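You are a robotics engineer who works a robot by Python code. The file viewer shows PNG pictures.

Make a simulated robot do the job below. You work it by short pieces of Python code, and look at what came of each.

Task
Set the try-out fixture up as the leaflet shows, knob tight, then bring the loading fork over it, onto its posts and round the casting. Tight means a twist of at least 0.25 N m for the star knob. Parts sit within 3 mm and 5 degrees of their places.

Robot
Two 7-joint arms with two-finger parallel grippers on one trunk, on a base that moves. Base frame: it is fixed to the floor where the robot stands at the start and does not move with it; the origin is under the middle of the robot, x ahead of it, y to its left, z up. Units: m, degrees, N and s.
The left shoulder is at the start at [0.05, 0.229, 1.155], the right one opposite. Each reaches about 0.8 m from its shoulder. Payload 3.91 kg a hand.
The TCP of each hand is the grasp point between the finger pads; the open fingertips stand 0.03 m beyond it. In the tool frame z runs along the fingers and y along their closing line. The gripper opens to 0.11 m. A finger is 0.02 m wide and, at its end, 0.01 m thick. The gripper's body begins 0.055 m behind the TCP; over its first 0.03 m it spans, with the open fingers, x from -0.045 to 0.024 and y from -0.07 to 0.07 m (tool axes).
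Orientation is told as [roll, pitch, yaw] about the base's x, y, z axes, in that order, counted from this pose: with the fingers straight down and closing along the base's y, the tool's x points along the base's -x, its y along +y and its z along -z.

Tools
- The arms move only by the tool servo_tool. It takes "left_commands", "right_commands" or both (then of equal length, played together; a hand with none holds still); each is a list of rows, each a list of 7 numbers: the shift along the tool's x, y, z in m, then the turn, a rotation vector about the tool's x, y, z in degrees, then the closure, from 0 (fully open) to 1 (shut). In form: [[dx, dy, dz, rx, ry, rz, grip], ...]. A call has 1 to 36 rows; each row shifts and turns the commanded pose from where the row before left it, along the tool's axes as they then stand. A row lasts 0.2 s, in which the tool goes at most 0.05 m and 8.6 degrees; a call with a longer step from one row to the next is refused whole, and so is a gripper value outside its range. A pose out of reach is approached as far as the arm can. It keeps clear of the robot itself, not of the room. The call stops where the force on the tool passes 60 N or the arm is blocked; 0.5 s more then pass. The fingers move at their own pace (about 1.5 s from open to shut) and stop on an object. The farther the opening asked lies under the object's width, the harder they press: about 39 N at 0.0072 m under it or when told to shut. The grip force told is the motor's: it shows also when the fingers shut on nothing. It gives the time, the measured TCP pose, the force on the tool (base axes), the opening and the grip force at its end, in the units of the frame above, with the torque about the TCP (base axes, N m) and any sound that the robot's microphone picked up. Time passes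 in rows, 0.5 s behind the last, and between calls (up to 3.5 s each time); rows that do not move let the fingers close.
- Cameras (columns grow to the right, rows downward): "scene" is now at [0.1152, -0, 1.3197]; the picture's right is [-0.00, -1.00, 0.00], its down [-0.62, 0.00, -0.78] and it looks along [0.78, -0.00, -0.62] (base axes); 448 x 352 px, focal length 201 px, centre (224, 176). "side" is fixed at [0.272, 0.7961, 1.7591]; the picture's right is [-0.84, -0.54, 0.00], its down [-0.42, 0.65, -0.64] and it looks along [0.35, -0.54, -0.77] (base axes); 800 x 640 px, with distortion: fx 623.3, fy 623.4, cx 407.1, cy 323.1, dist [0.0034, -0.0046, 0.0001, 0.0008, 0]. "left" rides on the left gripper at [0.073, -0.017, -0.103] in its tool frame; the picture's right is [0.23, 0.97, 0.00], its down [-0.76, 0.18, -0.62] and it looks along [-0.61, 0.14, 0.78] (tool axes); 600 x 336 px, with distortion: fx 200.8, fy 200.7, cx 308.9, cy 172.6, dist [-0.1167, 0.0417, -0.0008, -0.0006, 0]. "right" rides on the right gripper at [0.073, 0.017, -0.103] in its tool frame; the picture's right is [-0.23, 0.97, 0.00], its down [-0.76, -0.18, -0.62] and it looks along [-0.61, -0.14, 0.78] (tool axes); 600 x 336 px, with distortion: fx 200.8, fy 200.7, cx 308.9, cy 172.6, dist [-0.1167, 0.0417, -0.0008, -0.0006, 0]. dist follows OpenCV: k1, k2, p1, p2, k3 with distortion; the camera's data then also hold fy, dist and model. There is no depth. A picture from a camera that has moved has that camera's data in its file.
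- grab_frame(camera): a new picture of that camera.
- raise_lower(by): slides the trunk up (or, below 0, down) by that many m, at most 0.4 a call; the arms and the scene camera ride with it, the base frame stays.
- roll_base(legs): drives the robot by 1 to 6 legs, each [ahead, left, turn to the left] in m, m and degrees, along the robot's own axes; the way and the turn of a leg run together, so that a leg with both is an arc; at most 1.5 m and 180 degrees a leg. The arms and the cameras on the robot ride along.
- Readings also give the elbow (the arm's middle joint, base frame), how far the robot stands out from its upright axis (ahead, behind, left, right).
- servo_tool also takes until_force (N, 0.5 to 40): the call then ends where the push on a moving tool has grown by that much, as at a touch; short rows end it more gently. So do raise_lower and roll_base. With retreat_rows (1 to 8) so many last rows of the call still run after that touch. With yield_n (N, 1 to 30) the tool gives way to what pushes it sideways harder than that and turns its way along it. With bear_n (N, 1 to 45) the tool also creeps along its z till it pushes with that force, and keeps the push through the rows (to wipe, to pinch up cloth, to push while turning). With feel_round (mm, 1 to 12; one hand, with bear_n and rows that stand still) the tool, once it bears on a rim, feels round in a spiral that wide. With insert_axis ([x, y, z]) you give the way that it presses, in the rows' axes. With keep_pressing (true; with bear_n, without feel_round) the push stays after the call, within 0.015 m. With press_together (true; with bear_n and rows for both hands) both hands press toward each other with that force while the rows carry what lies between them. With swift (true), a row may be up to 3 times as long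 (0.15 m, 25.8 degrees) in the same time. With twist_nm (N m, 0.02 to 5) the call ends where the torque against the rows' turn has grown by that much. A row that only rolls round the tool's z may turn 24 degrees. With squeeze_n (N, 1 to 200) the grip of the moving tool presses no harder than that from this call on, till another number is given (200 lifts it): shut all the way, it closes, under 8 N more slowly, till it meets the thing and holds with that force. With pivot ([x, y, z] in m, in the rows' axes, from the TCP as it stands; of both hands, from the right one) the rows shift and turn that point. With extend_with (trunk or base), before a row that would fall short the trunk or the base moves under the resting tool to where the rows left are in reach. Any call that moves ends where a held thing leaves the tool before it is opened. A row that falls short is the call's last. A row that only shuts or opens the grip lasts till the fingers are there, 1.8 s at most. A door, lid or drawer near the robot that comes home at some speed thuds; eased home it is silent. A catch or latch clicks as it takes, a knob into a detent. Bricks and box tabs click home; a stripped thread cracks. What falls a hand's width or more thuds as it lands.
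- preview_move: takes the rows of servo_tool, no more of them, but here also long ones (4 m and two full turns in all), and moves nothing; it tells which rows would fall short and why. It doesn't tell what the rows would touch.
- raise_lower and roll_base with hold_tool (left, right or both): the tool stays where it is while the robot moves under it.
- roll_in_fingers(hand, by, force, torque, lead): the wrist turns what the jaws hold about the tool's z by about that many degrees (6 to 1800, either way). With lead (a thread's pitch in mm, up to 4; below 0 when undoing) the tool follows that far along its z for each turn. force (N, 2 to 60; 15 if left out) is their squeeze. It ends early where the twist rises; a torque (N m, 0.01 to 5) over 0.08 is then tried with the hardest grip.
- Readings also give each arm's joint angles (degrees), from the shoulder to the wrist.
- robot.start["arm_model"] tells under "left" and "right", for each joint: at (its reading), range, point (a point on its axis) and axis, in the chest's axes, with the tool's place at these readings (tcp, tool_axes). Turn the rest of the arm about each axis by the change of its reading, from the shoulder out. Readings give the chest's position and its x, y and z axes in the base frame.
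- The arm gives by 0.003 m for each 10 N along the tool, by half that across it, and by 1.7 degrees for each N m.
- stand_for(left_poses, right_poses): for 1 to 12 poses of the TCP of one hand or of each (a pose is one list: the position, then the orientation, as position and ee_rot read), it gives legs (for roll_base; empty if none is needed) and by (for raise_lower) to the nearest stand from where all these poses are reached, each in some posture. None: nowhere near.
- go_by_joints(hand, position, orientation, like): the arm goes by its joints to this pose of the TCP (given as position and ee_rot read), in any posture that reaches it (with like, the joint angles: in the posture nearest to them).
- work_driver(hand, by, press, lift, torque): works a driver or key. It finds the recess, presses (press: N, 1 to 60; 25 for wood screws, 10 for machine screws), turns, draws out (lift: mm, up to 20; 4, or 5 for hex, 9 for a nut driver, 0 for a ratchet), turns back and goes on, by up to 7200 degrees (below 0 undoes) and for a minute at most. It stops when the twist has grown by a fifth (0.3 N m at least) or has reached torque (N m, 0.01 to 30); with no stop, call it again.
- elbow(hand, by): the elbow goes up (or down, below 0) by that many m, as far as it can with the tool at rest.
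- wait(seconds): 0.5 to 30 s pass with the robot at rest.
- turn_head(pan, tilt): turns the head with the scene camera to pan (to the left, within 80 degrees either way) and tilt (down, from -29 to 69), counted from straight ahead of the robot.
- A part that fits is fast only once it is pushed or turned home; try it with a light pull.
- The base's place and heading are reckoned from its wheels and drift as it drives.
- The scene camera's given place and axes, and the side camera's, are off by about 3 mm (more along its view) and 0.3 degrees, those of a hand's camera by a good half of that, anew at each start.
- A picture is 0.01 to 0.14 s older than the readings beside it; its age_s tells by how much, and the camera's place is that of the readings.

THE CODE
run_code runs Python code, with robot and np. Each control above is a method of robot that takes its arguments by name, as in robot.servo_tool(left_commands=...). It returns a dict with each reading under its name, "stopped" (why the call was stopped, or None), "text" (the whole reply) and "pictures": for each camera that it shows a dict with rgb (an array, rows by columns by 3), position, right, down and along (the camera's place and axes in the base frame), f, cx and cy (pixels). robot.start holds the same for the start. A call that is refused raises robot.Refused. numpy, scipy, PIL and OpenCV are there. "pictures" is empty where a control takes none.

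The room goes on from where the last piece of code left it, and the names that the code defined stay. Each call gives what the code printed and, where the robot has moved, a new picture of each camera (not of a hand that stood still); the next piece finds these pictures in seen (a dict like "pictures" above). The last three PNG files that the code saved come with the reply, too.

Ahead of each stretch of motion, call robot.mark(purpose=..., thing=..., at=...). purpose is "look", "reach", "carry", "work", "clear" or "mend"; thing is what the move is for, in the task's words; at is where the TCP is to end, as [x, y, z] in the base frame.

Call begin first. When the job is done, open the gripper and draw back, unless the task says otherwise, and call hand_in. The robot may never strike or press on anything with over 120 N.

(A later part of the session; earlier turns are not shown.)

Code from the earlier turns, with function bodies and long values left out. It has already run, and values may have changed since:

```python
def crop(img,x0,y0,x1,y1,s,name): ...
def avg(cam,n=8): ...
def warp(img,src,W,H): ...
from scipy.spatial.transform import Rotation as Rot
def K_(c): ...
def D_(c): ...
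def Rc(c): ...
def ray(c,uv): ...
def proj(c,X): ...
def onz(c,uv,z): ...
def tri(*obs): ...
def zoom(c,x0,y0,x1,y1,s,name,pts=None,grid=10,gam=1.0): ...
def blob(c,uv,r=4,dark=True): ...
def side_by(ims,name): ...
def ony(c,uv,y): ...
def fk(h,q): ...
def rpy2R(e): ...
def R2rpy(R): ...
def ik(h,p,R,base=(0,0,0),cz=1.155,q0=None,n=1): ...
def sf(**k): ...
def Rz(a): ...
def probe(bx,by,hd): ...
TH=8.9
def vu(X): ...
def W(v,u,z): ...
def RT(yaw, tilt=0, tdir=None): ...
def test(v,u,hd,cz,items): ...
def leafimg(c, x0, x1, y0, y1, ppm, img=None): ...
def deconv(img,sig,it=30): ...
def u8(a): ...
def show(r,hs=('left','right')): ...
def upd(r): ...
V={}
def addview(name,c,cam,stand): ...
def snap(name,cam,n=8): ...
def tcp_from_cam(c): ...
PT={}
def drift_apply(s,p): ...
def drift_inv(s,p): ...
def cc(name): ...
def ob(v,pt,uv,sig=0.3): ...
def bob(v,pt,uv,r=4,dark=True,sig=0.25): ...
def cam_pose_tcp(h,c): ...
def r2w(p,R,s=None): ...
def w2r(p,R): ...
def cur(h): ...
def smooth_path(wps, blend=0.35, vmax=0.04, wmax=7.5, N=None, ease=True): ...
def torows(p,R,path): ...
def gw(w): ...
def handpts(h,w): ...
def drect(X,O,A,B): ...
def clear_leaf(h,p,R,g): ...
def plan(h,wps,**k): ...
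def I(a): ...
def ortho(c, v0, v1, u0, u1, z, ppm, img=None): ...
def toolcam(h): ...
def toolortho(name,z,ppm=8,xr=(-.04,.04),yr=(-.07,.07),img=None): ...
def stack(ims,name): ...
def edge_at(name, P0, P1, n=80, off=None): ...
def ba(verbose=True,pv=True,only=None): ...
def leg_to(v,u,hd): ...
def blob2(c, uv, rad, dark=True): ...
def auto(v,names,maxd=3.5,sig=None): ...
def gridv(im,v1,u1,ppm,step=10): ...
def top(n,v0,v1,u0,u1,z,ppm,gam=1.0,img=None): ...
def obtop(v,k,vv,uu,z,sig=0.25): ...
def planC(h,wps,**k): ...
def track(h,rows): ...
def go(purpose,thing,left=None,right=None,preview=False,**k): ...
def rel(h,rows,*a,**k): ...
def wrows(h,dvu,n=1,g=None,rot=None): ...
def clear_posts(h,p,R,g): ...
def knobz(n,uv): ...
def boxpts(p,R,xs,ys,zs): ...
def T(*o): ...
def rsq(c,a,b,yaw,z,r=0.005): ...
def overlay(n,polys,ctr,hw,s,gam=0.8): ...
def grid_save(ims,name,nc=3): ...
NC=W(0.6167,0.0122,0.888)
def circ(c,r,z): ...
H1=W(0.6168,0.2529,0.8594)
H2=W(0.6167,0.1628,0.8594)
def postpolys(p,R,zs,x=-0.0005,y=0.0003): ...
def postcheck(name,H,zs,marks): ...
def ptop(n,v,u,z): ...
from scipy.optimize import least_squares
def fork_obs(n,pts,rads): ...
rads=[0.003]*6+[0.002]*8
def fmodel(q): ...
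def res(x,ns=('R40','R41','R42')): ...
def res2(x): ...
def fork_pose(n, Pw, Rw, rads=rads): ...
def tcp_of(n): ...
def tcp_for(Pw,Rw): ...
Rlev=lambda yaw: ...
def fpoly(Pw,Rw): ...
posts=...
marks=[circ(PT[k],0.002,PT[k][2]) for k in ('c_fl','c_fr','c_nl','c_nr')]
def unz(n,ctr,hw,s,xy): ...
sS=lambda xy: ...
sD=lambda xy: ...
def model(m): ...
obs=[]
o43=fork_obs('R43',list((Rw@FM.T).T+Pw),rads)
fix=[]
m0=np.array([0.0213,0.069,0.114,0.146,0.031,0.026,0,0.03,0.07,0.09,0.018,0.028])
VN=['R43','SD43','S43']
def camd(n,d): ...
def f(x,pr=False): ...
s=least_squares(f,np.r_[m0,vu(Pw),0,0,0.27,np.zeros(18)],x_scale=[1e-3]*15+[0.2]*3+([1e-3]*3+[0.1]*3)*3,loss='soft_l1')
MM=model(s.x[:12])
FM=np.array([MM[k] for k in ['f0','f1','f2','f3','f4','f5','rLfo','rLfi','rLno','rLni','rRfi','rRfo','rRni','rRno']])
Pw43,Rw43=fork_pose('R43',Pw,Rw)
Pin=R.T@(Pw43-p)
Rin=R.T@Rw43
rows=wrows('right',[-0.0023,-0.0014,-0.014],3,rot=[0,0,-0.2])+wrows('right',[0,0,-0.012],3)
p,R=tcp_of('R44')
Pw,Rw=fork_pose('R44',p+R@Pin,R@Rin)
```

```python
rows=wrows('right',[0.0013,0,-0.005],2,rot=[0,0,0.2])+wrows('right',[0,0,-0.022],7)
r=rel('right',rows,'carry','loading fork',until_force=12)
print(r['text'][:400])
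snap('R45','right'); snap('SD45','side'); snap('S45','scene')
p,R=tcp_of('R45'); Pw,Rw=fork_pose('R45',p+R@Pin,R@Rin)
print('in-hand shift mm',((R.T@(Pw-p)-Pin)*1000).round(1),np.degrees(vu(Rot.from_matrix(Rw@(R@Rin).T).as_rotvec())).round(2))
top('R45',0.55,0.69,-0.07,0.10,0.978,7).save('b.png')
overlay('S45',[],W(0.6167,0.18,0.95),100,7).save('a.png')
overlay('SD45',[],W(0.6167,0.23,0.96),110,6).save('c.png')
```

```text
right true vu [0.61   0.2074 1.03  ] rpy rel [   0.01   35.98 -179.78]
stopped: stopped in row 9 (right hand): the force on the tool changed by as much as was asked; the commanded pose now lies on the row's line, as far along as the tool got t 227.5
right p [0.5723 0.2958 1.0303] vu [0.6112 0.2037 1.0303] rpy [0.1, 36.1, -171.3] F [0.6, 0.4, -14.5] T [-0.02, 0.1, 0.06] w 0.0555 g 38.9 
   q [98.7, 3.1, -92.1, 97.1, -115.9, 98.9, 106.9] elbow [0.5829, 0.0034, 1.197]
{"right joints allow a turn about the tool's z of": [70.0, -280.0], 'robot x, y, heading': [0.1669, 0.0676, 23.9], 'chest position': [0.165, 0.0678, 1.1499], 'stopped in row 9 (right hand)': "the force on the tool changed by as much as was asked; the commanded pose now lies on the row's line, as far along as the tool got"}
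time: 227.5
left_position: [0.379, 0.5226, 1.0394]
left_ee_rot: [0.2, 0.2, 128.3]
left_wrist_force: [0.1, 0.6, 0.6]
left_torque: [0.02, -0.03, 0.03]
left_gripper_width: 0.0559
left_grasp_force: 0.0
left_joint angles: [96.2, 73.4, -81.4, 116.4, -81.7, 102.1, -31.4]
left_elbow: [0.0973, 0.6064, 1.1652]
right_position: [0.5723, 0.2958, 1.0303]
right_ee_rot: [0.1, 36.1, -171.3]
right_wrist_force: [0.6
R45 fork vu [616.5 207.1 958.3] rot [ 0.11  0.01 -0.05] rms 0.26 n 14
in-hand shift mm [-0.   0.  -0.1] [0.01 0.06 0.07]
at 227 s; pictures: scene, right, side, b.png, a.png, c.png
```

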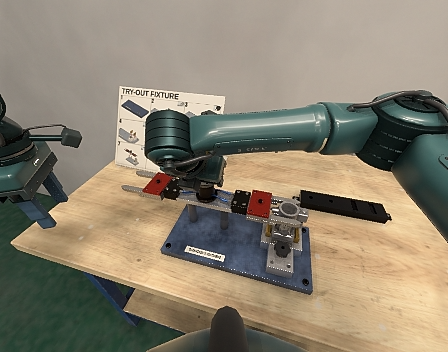

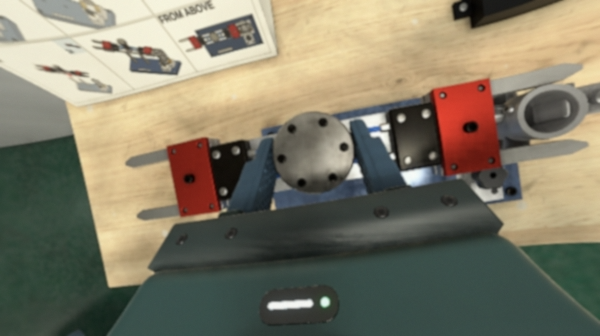

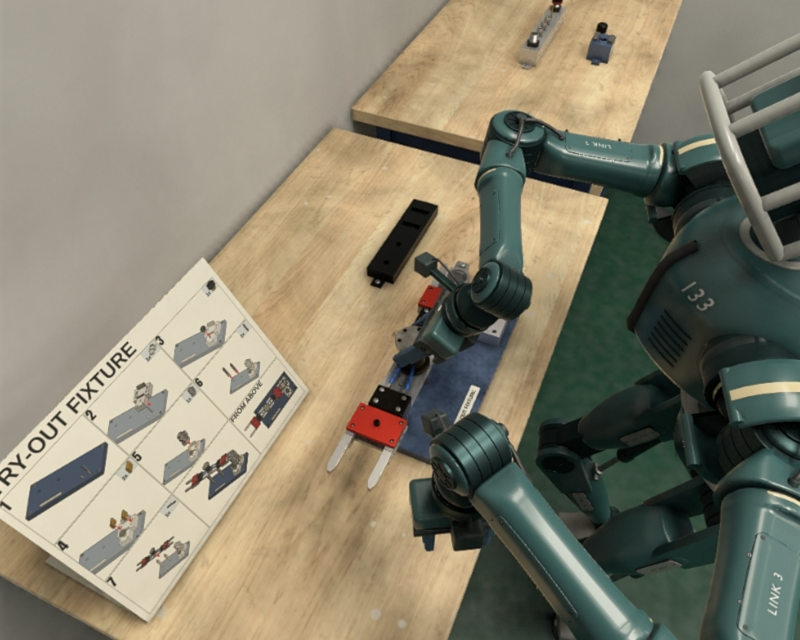

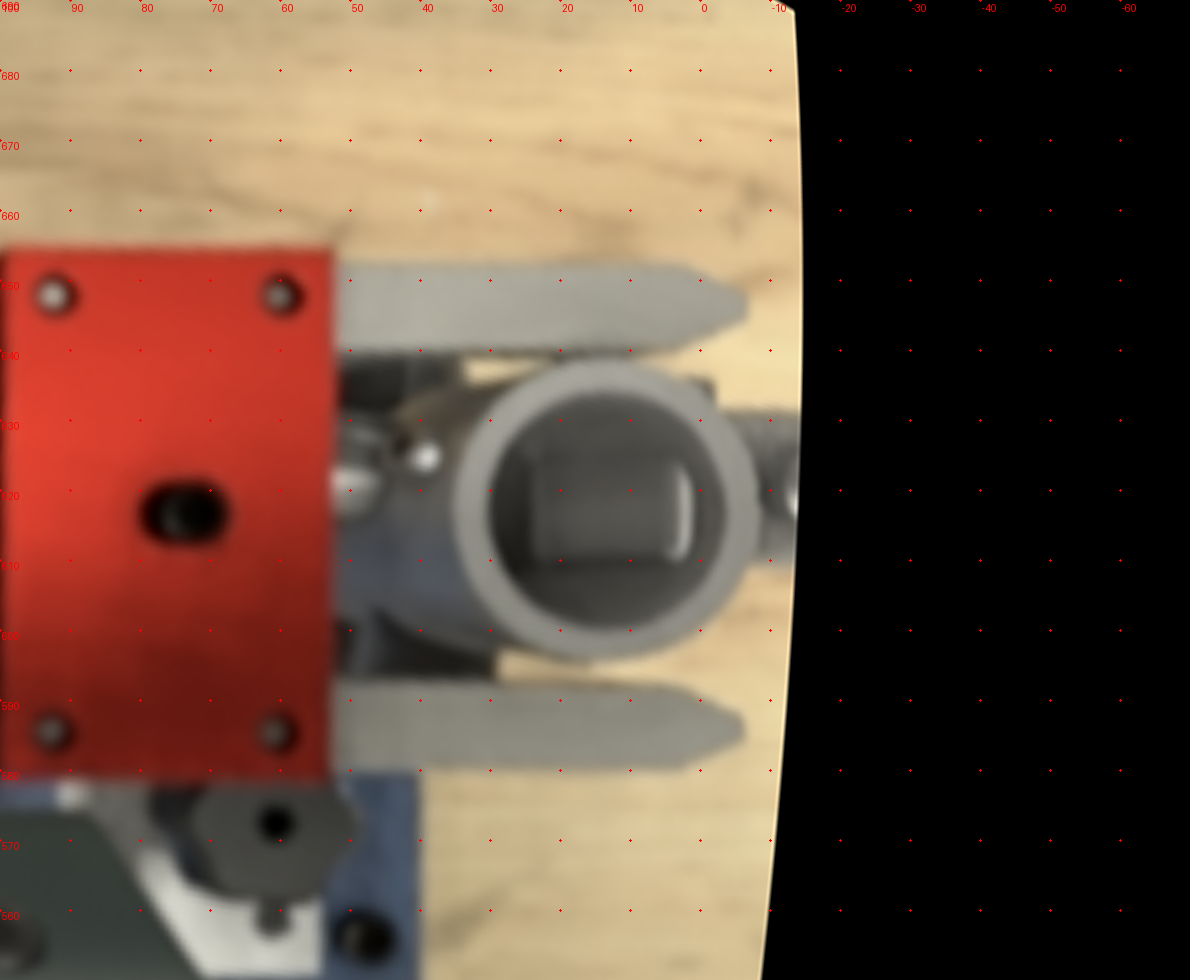

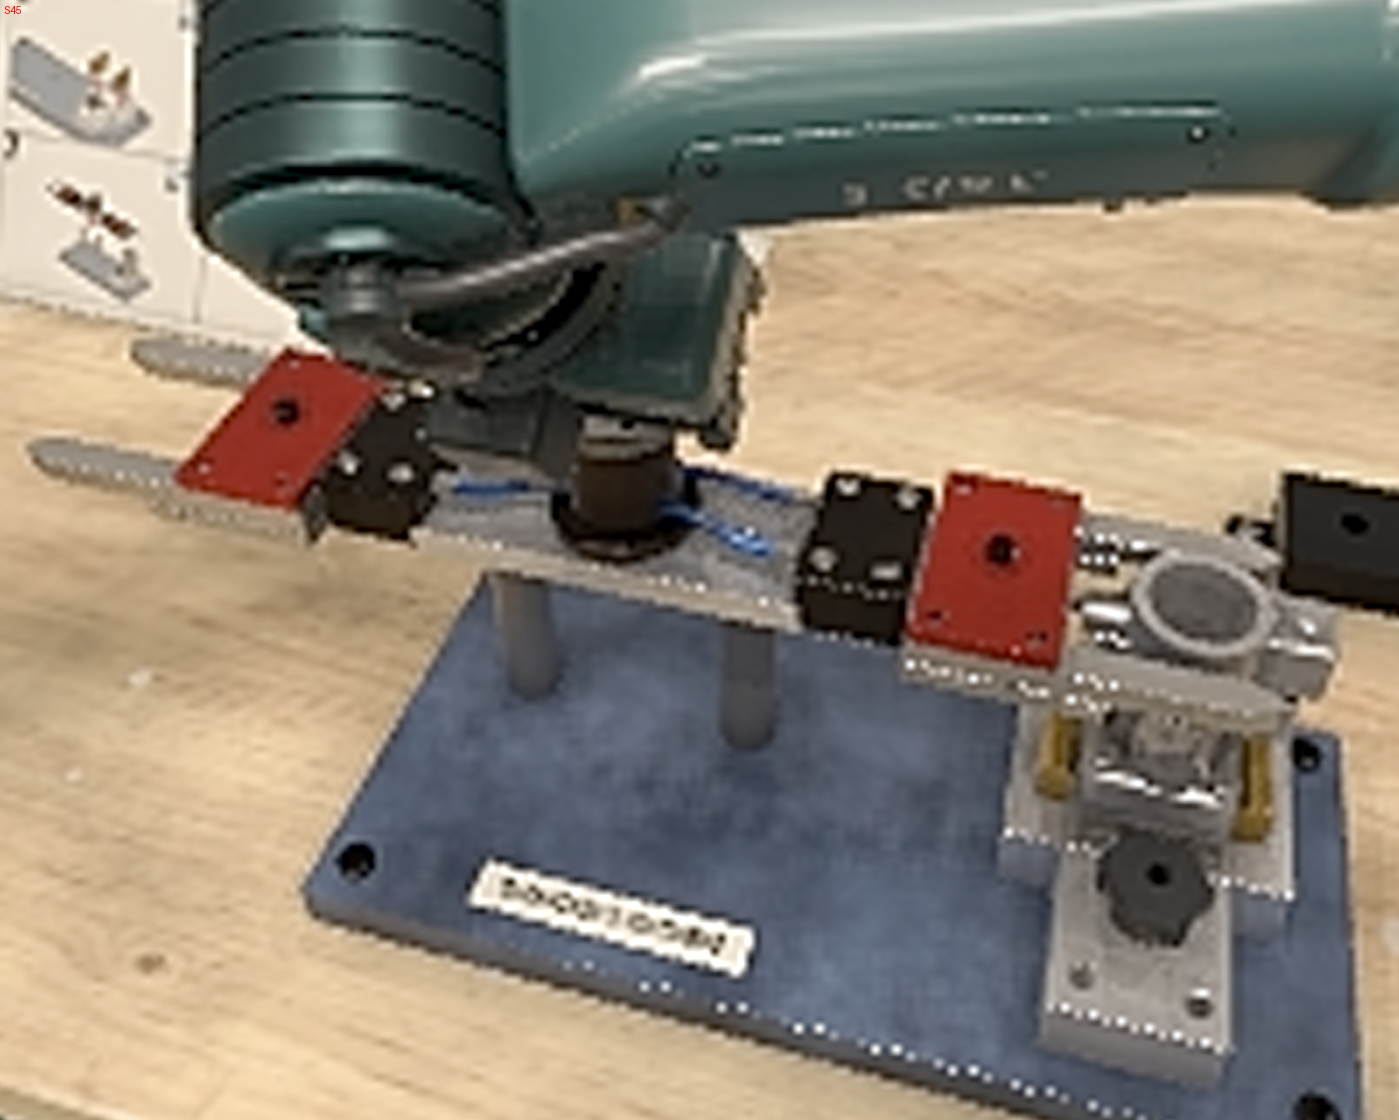

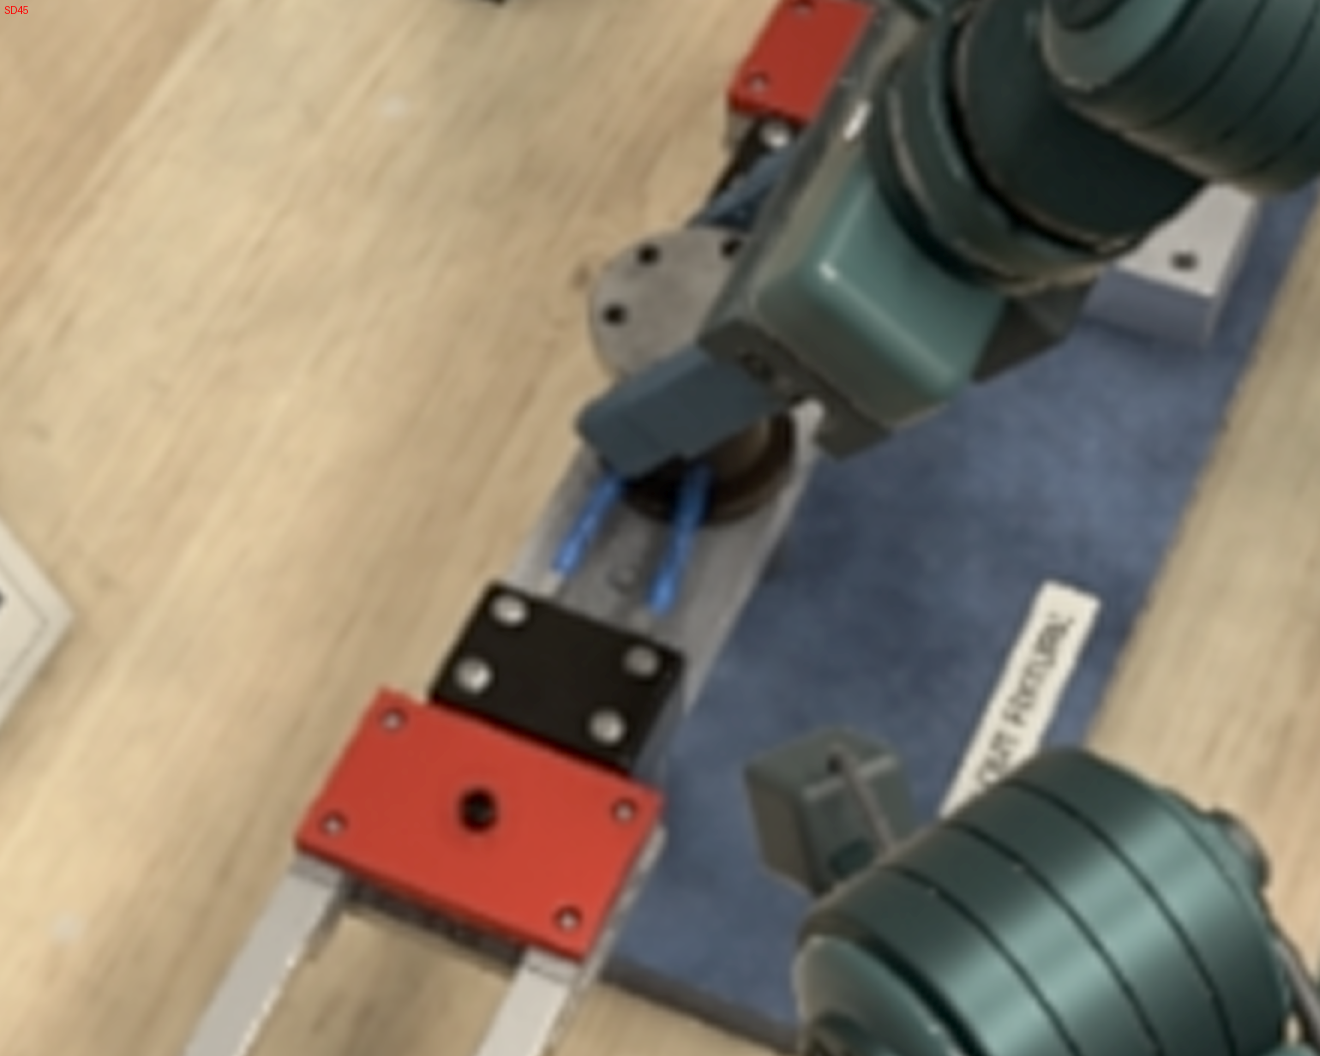

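```python
r=rel('right',wrows('right',[0,0,-0.004],4)+[[0,0,0,0,0,0,1.0]]*2,'carry','loading fork',until_force=22)
snap('R46','right')
p,R=tcp_of('R46'); Pw,Rw=fork_pose('R46',p+R@Pin,R@Rin)
print('in-hand shift mm',((R.T@(Pw-p)-Pin)*1000).round(1),np.degrees(vu(Rot.from_matrix(Rw@(R@Rin).T).as_rotvec())).round(2))
```

```text
right true vu [0.6095 0.2085 1.031 ] rpy rel [   0.15   36.27 -179.78]
stopped: None t 228.8
right p [0.5721 0.2958 1.0303] vu [0.611  0.2037 1.0303] rpy [0.1, 36.2, -171.4] F [1.3, 1.8, -3.2] T [-0.15, 0.04, 0.07] w 0.0555 g 38.5 
   q [98.6, 3.0, -92.1, 97.0, -116.1, 98.9, 106.9] elbow [0.5822, 0.0027, 1.1961]
{"right joints allow a turn about the tool's z of": [70.0, -280.0], 'robot x, y, heading': [0.1669, 0.0676, 23.8], 'chest position': [0.1645, 0.0674, 1.1501]}
R46 fork vu [616.4 208.1 959.3] rot [ 0.02 -0.35 -0.13] rms 0.31 n 14
in-hand shift mm [-0.   0.1 -0.1] [ 0.03 -0.    0.07]
at 229 s; pictures: scene, side
```

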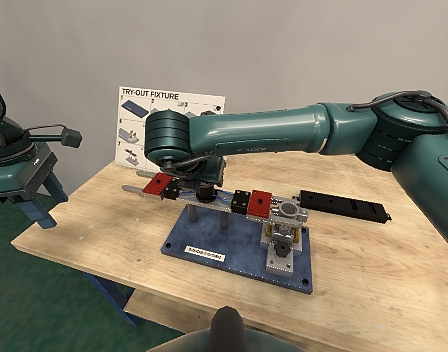

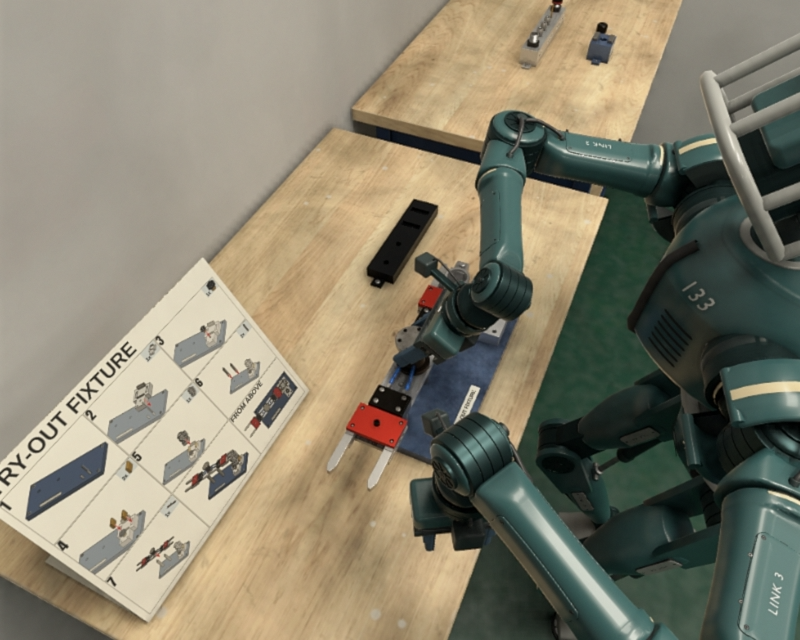

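```python
p,R=cur('right'); g1=gw(0.078)
path=smooth_path([(p,R,g1),(p-R[:,2]*0.06,R,gw(0.095),0.8),(W(0.53,0.14,1.15),R,0.0)],vmax=0.035)
path=[(p,R,g1)]+path; plr=(path,torows(p,R,path))
for q in path: print((vu(q[0])*1000).round(0),round(q[2],2))
go(None,None,right=plr,preview=True)
```

```text
[ 610.  209. 1031.] 0.29
[ 602.  209. 1041.] 0.26
[ 589.  207. 1059.] 0.2
[ 571.  198. 1085.] 0.12
[ 556.  181. 1108.] 0.08
[ 542.  159. 1130.] 0.04
[ 534.  146. 1143.] 0.01
[ 530.  140. 1150.] 0.0
8 rows: every row is in reach
at 229 s; pictures: scene, side
```

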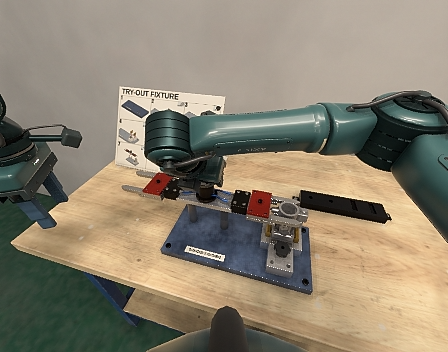

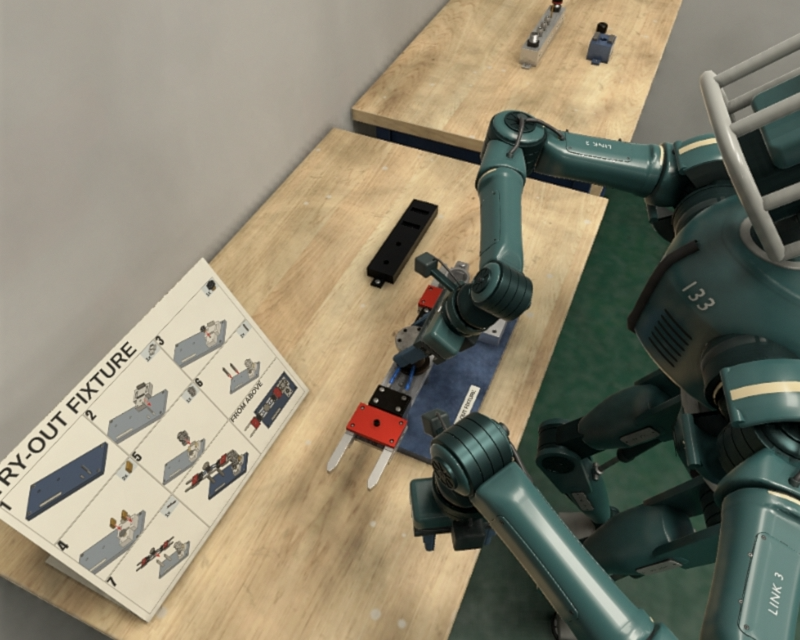

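```python
path=smooth_path([(p,R,g1),(p-R[:,2]*0.06,R,gw(0.095),0.8),(W(0.548,0.19,1.145),R,0.0)],vmax=0.035)
path=[(p,R,g1)]+path; plr=(path,torows(p,R,path))
r=go('clear','loading fork',right=plr)
print([l for l in r['text'].split('\n') if 'sound' in l.lower() or 'heard' in l.lower()])
snap('R47','right'); snap('SD47','side'); snap('S47','scene')
Pw,Rw=fork_pose('R47',Pw,Rw)
top('R47',0.55,0.69,-0.07,0.44,0.967,3.2).save('a.png')
overlay('SD47',[],W(0.6167,0.19,0.94),150,4.6).save('b.png')
overlay('S47',[],W(0.6167,0.18,0.95),100,7).save('c.png')
```

```text
right true vu [0.549  0.1884 1.1402] err mm [ 1.  -1.6 -4.8] deg [0.16 0.16 0.16]
stopped: None t 232.4
right p [0.5157 0.2683 1.1408] vu [0.551  0.1853 1.1408] rpy [0.0, 36.1, -171.5] F [0.0, -0.2, 0.6] T [-0.03, 0.01, 0.01] w 0.1078 g 0.1 
   q [120.9, 3.4, -90.2, 102.0, -92.8, 99.2, 111.0] elbow [0.5454, -0.0136, 1.3072]
{"right joints allow a turn about the tool's z of": [60.0, -280.0], 'robot x, y, heading': [0.1669, 0.0676, 23.8], 'chest position': [0.1637, 0.0662, 1.148]}
[]
R47 fork vu [615.9 207.9 959.1] rot [ 0.27  0.33 -0.28] rms 0.57 n 13
at 232 s; pictures: scene, right, side, a.png, b.png, c.png
```

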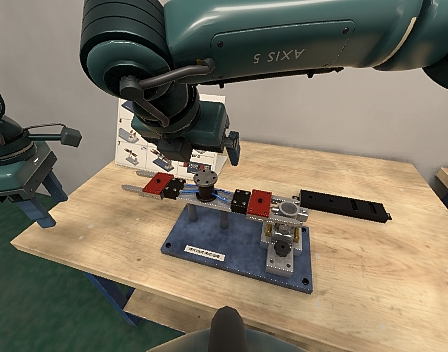

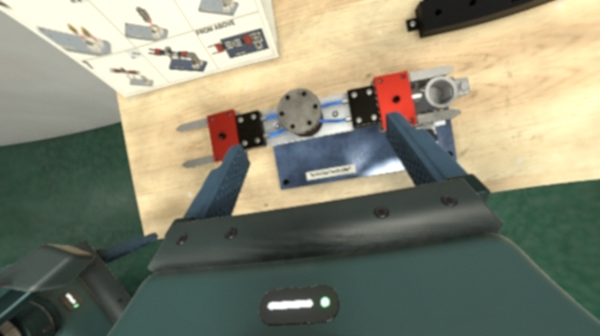

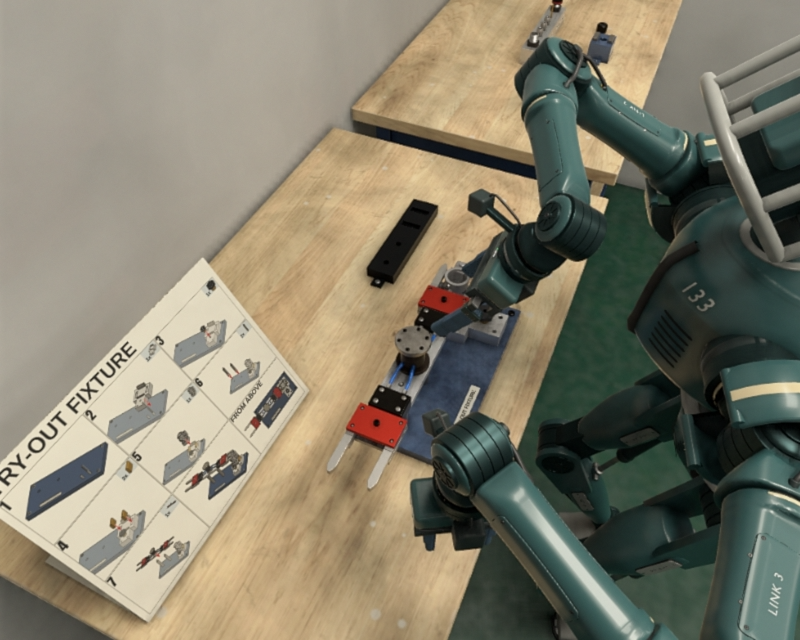

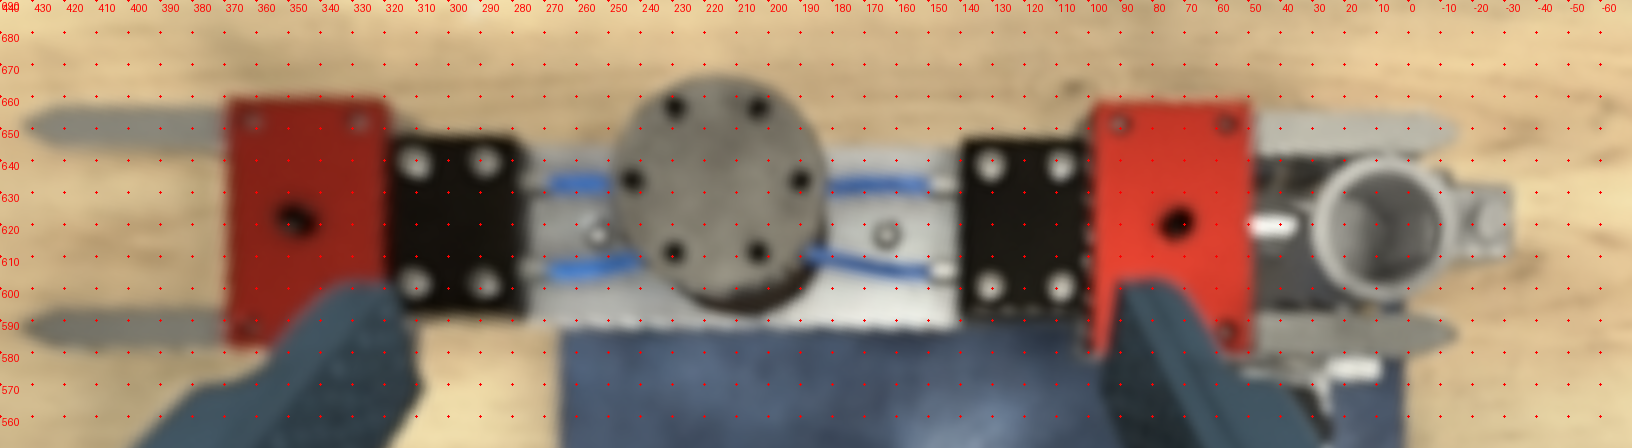

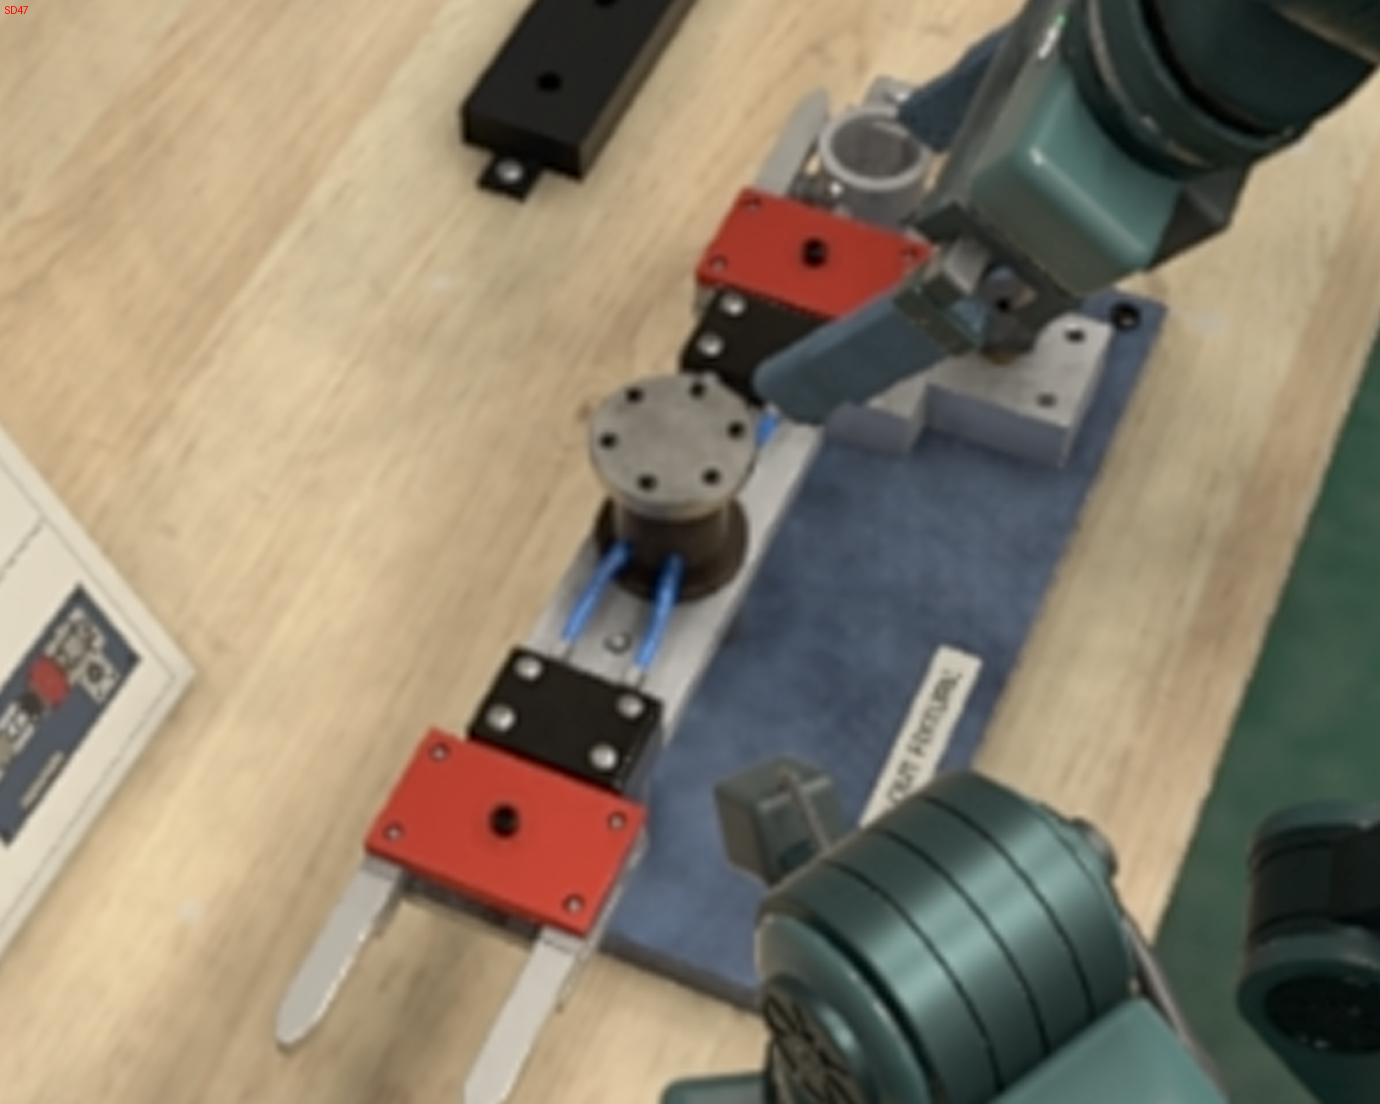

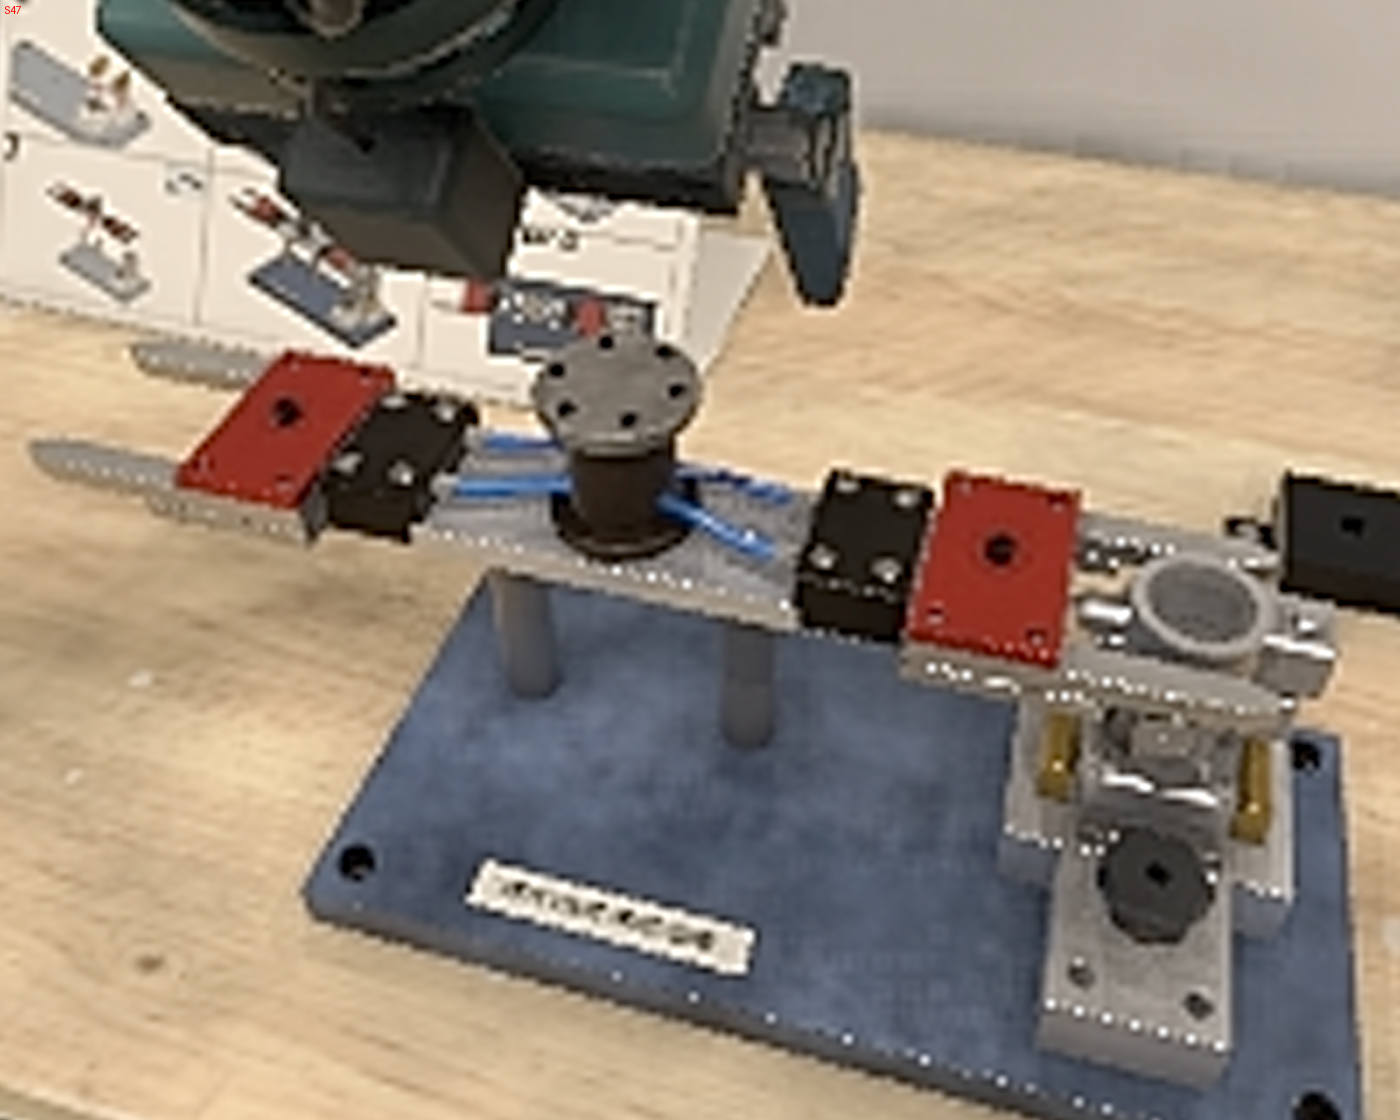

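```python
snap('SD48','side',16); snap('R48','right',16)
fork_pose('R48',Pw,Rw)
a=zoom(V['SD48'],160,360,310,520,7,None,grid=0); a.save('a.png')
b=zoom(V['R46'],110,10,280,90,8,None,grid=0); b.save('b.png')
top('R48',0.49,0.70,-0.08,0.44,0.94,3).save('c.png')
```

```text
R48 fork vu [615.7 207.8 958.6] rot [ 0.13  0.57 -0.24] rms 0.67 n 13
at 232 s; pictures: a.png, b.png, c.png
```

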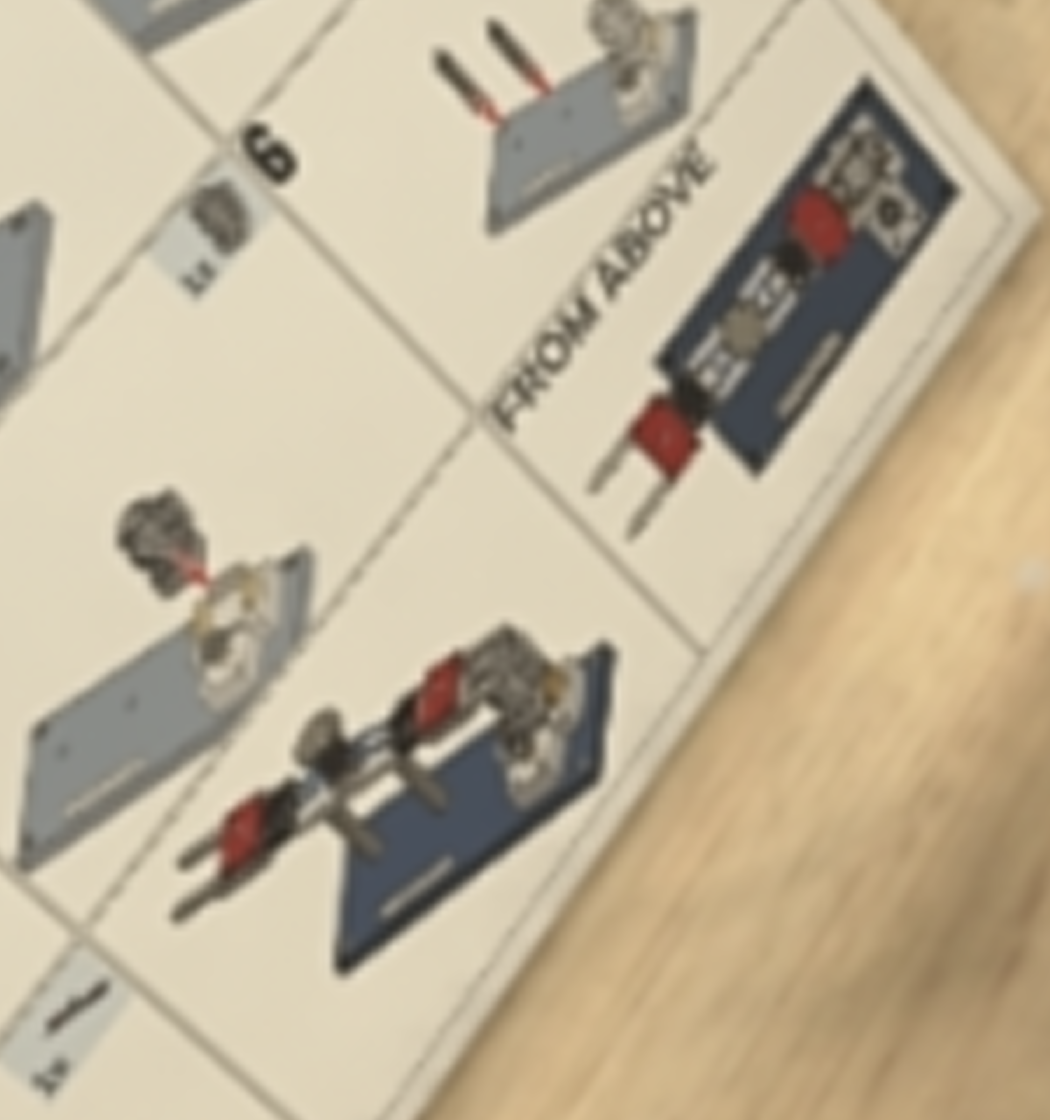

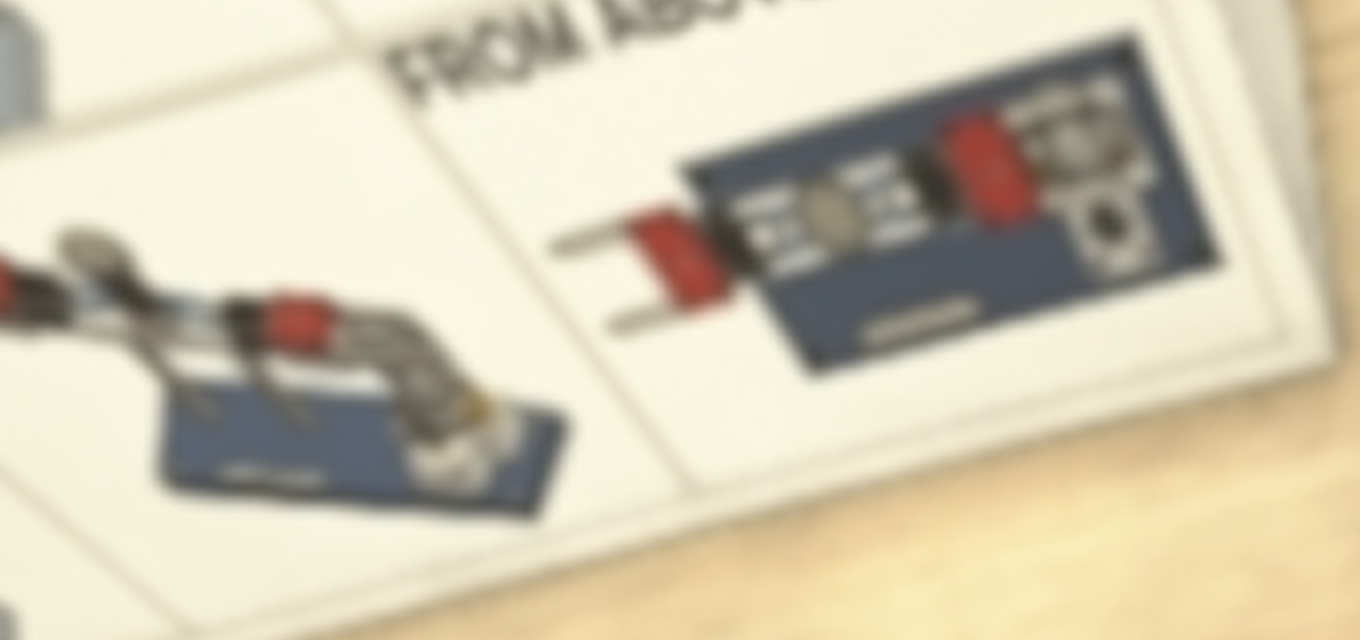

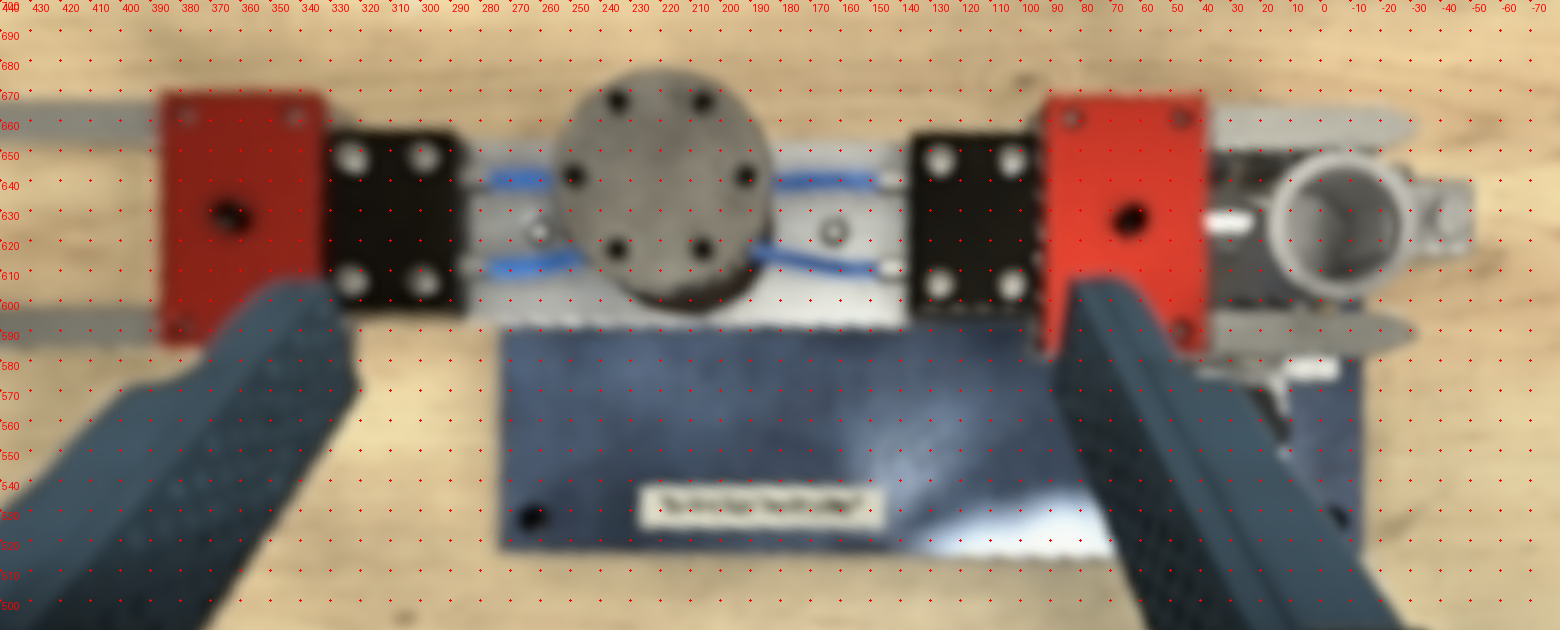

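Request:
hand_in()

```text
Handed in.
```

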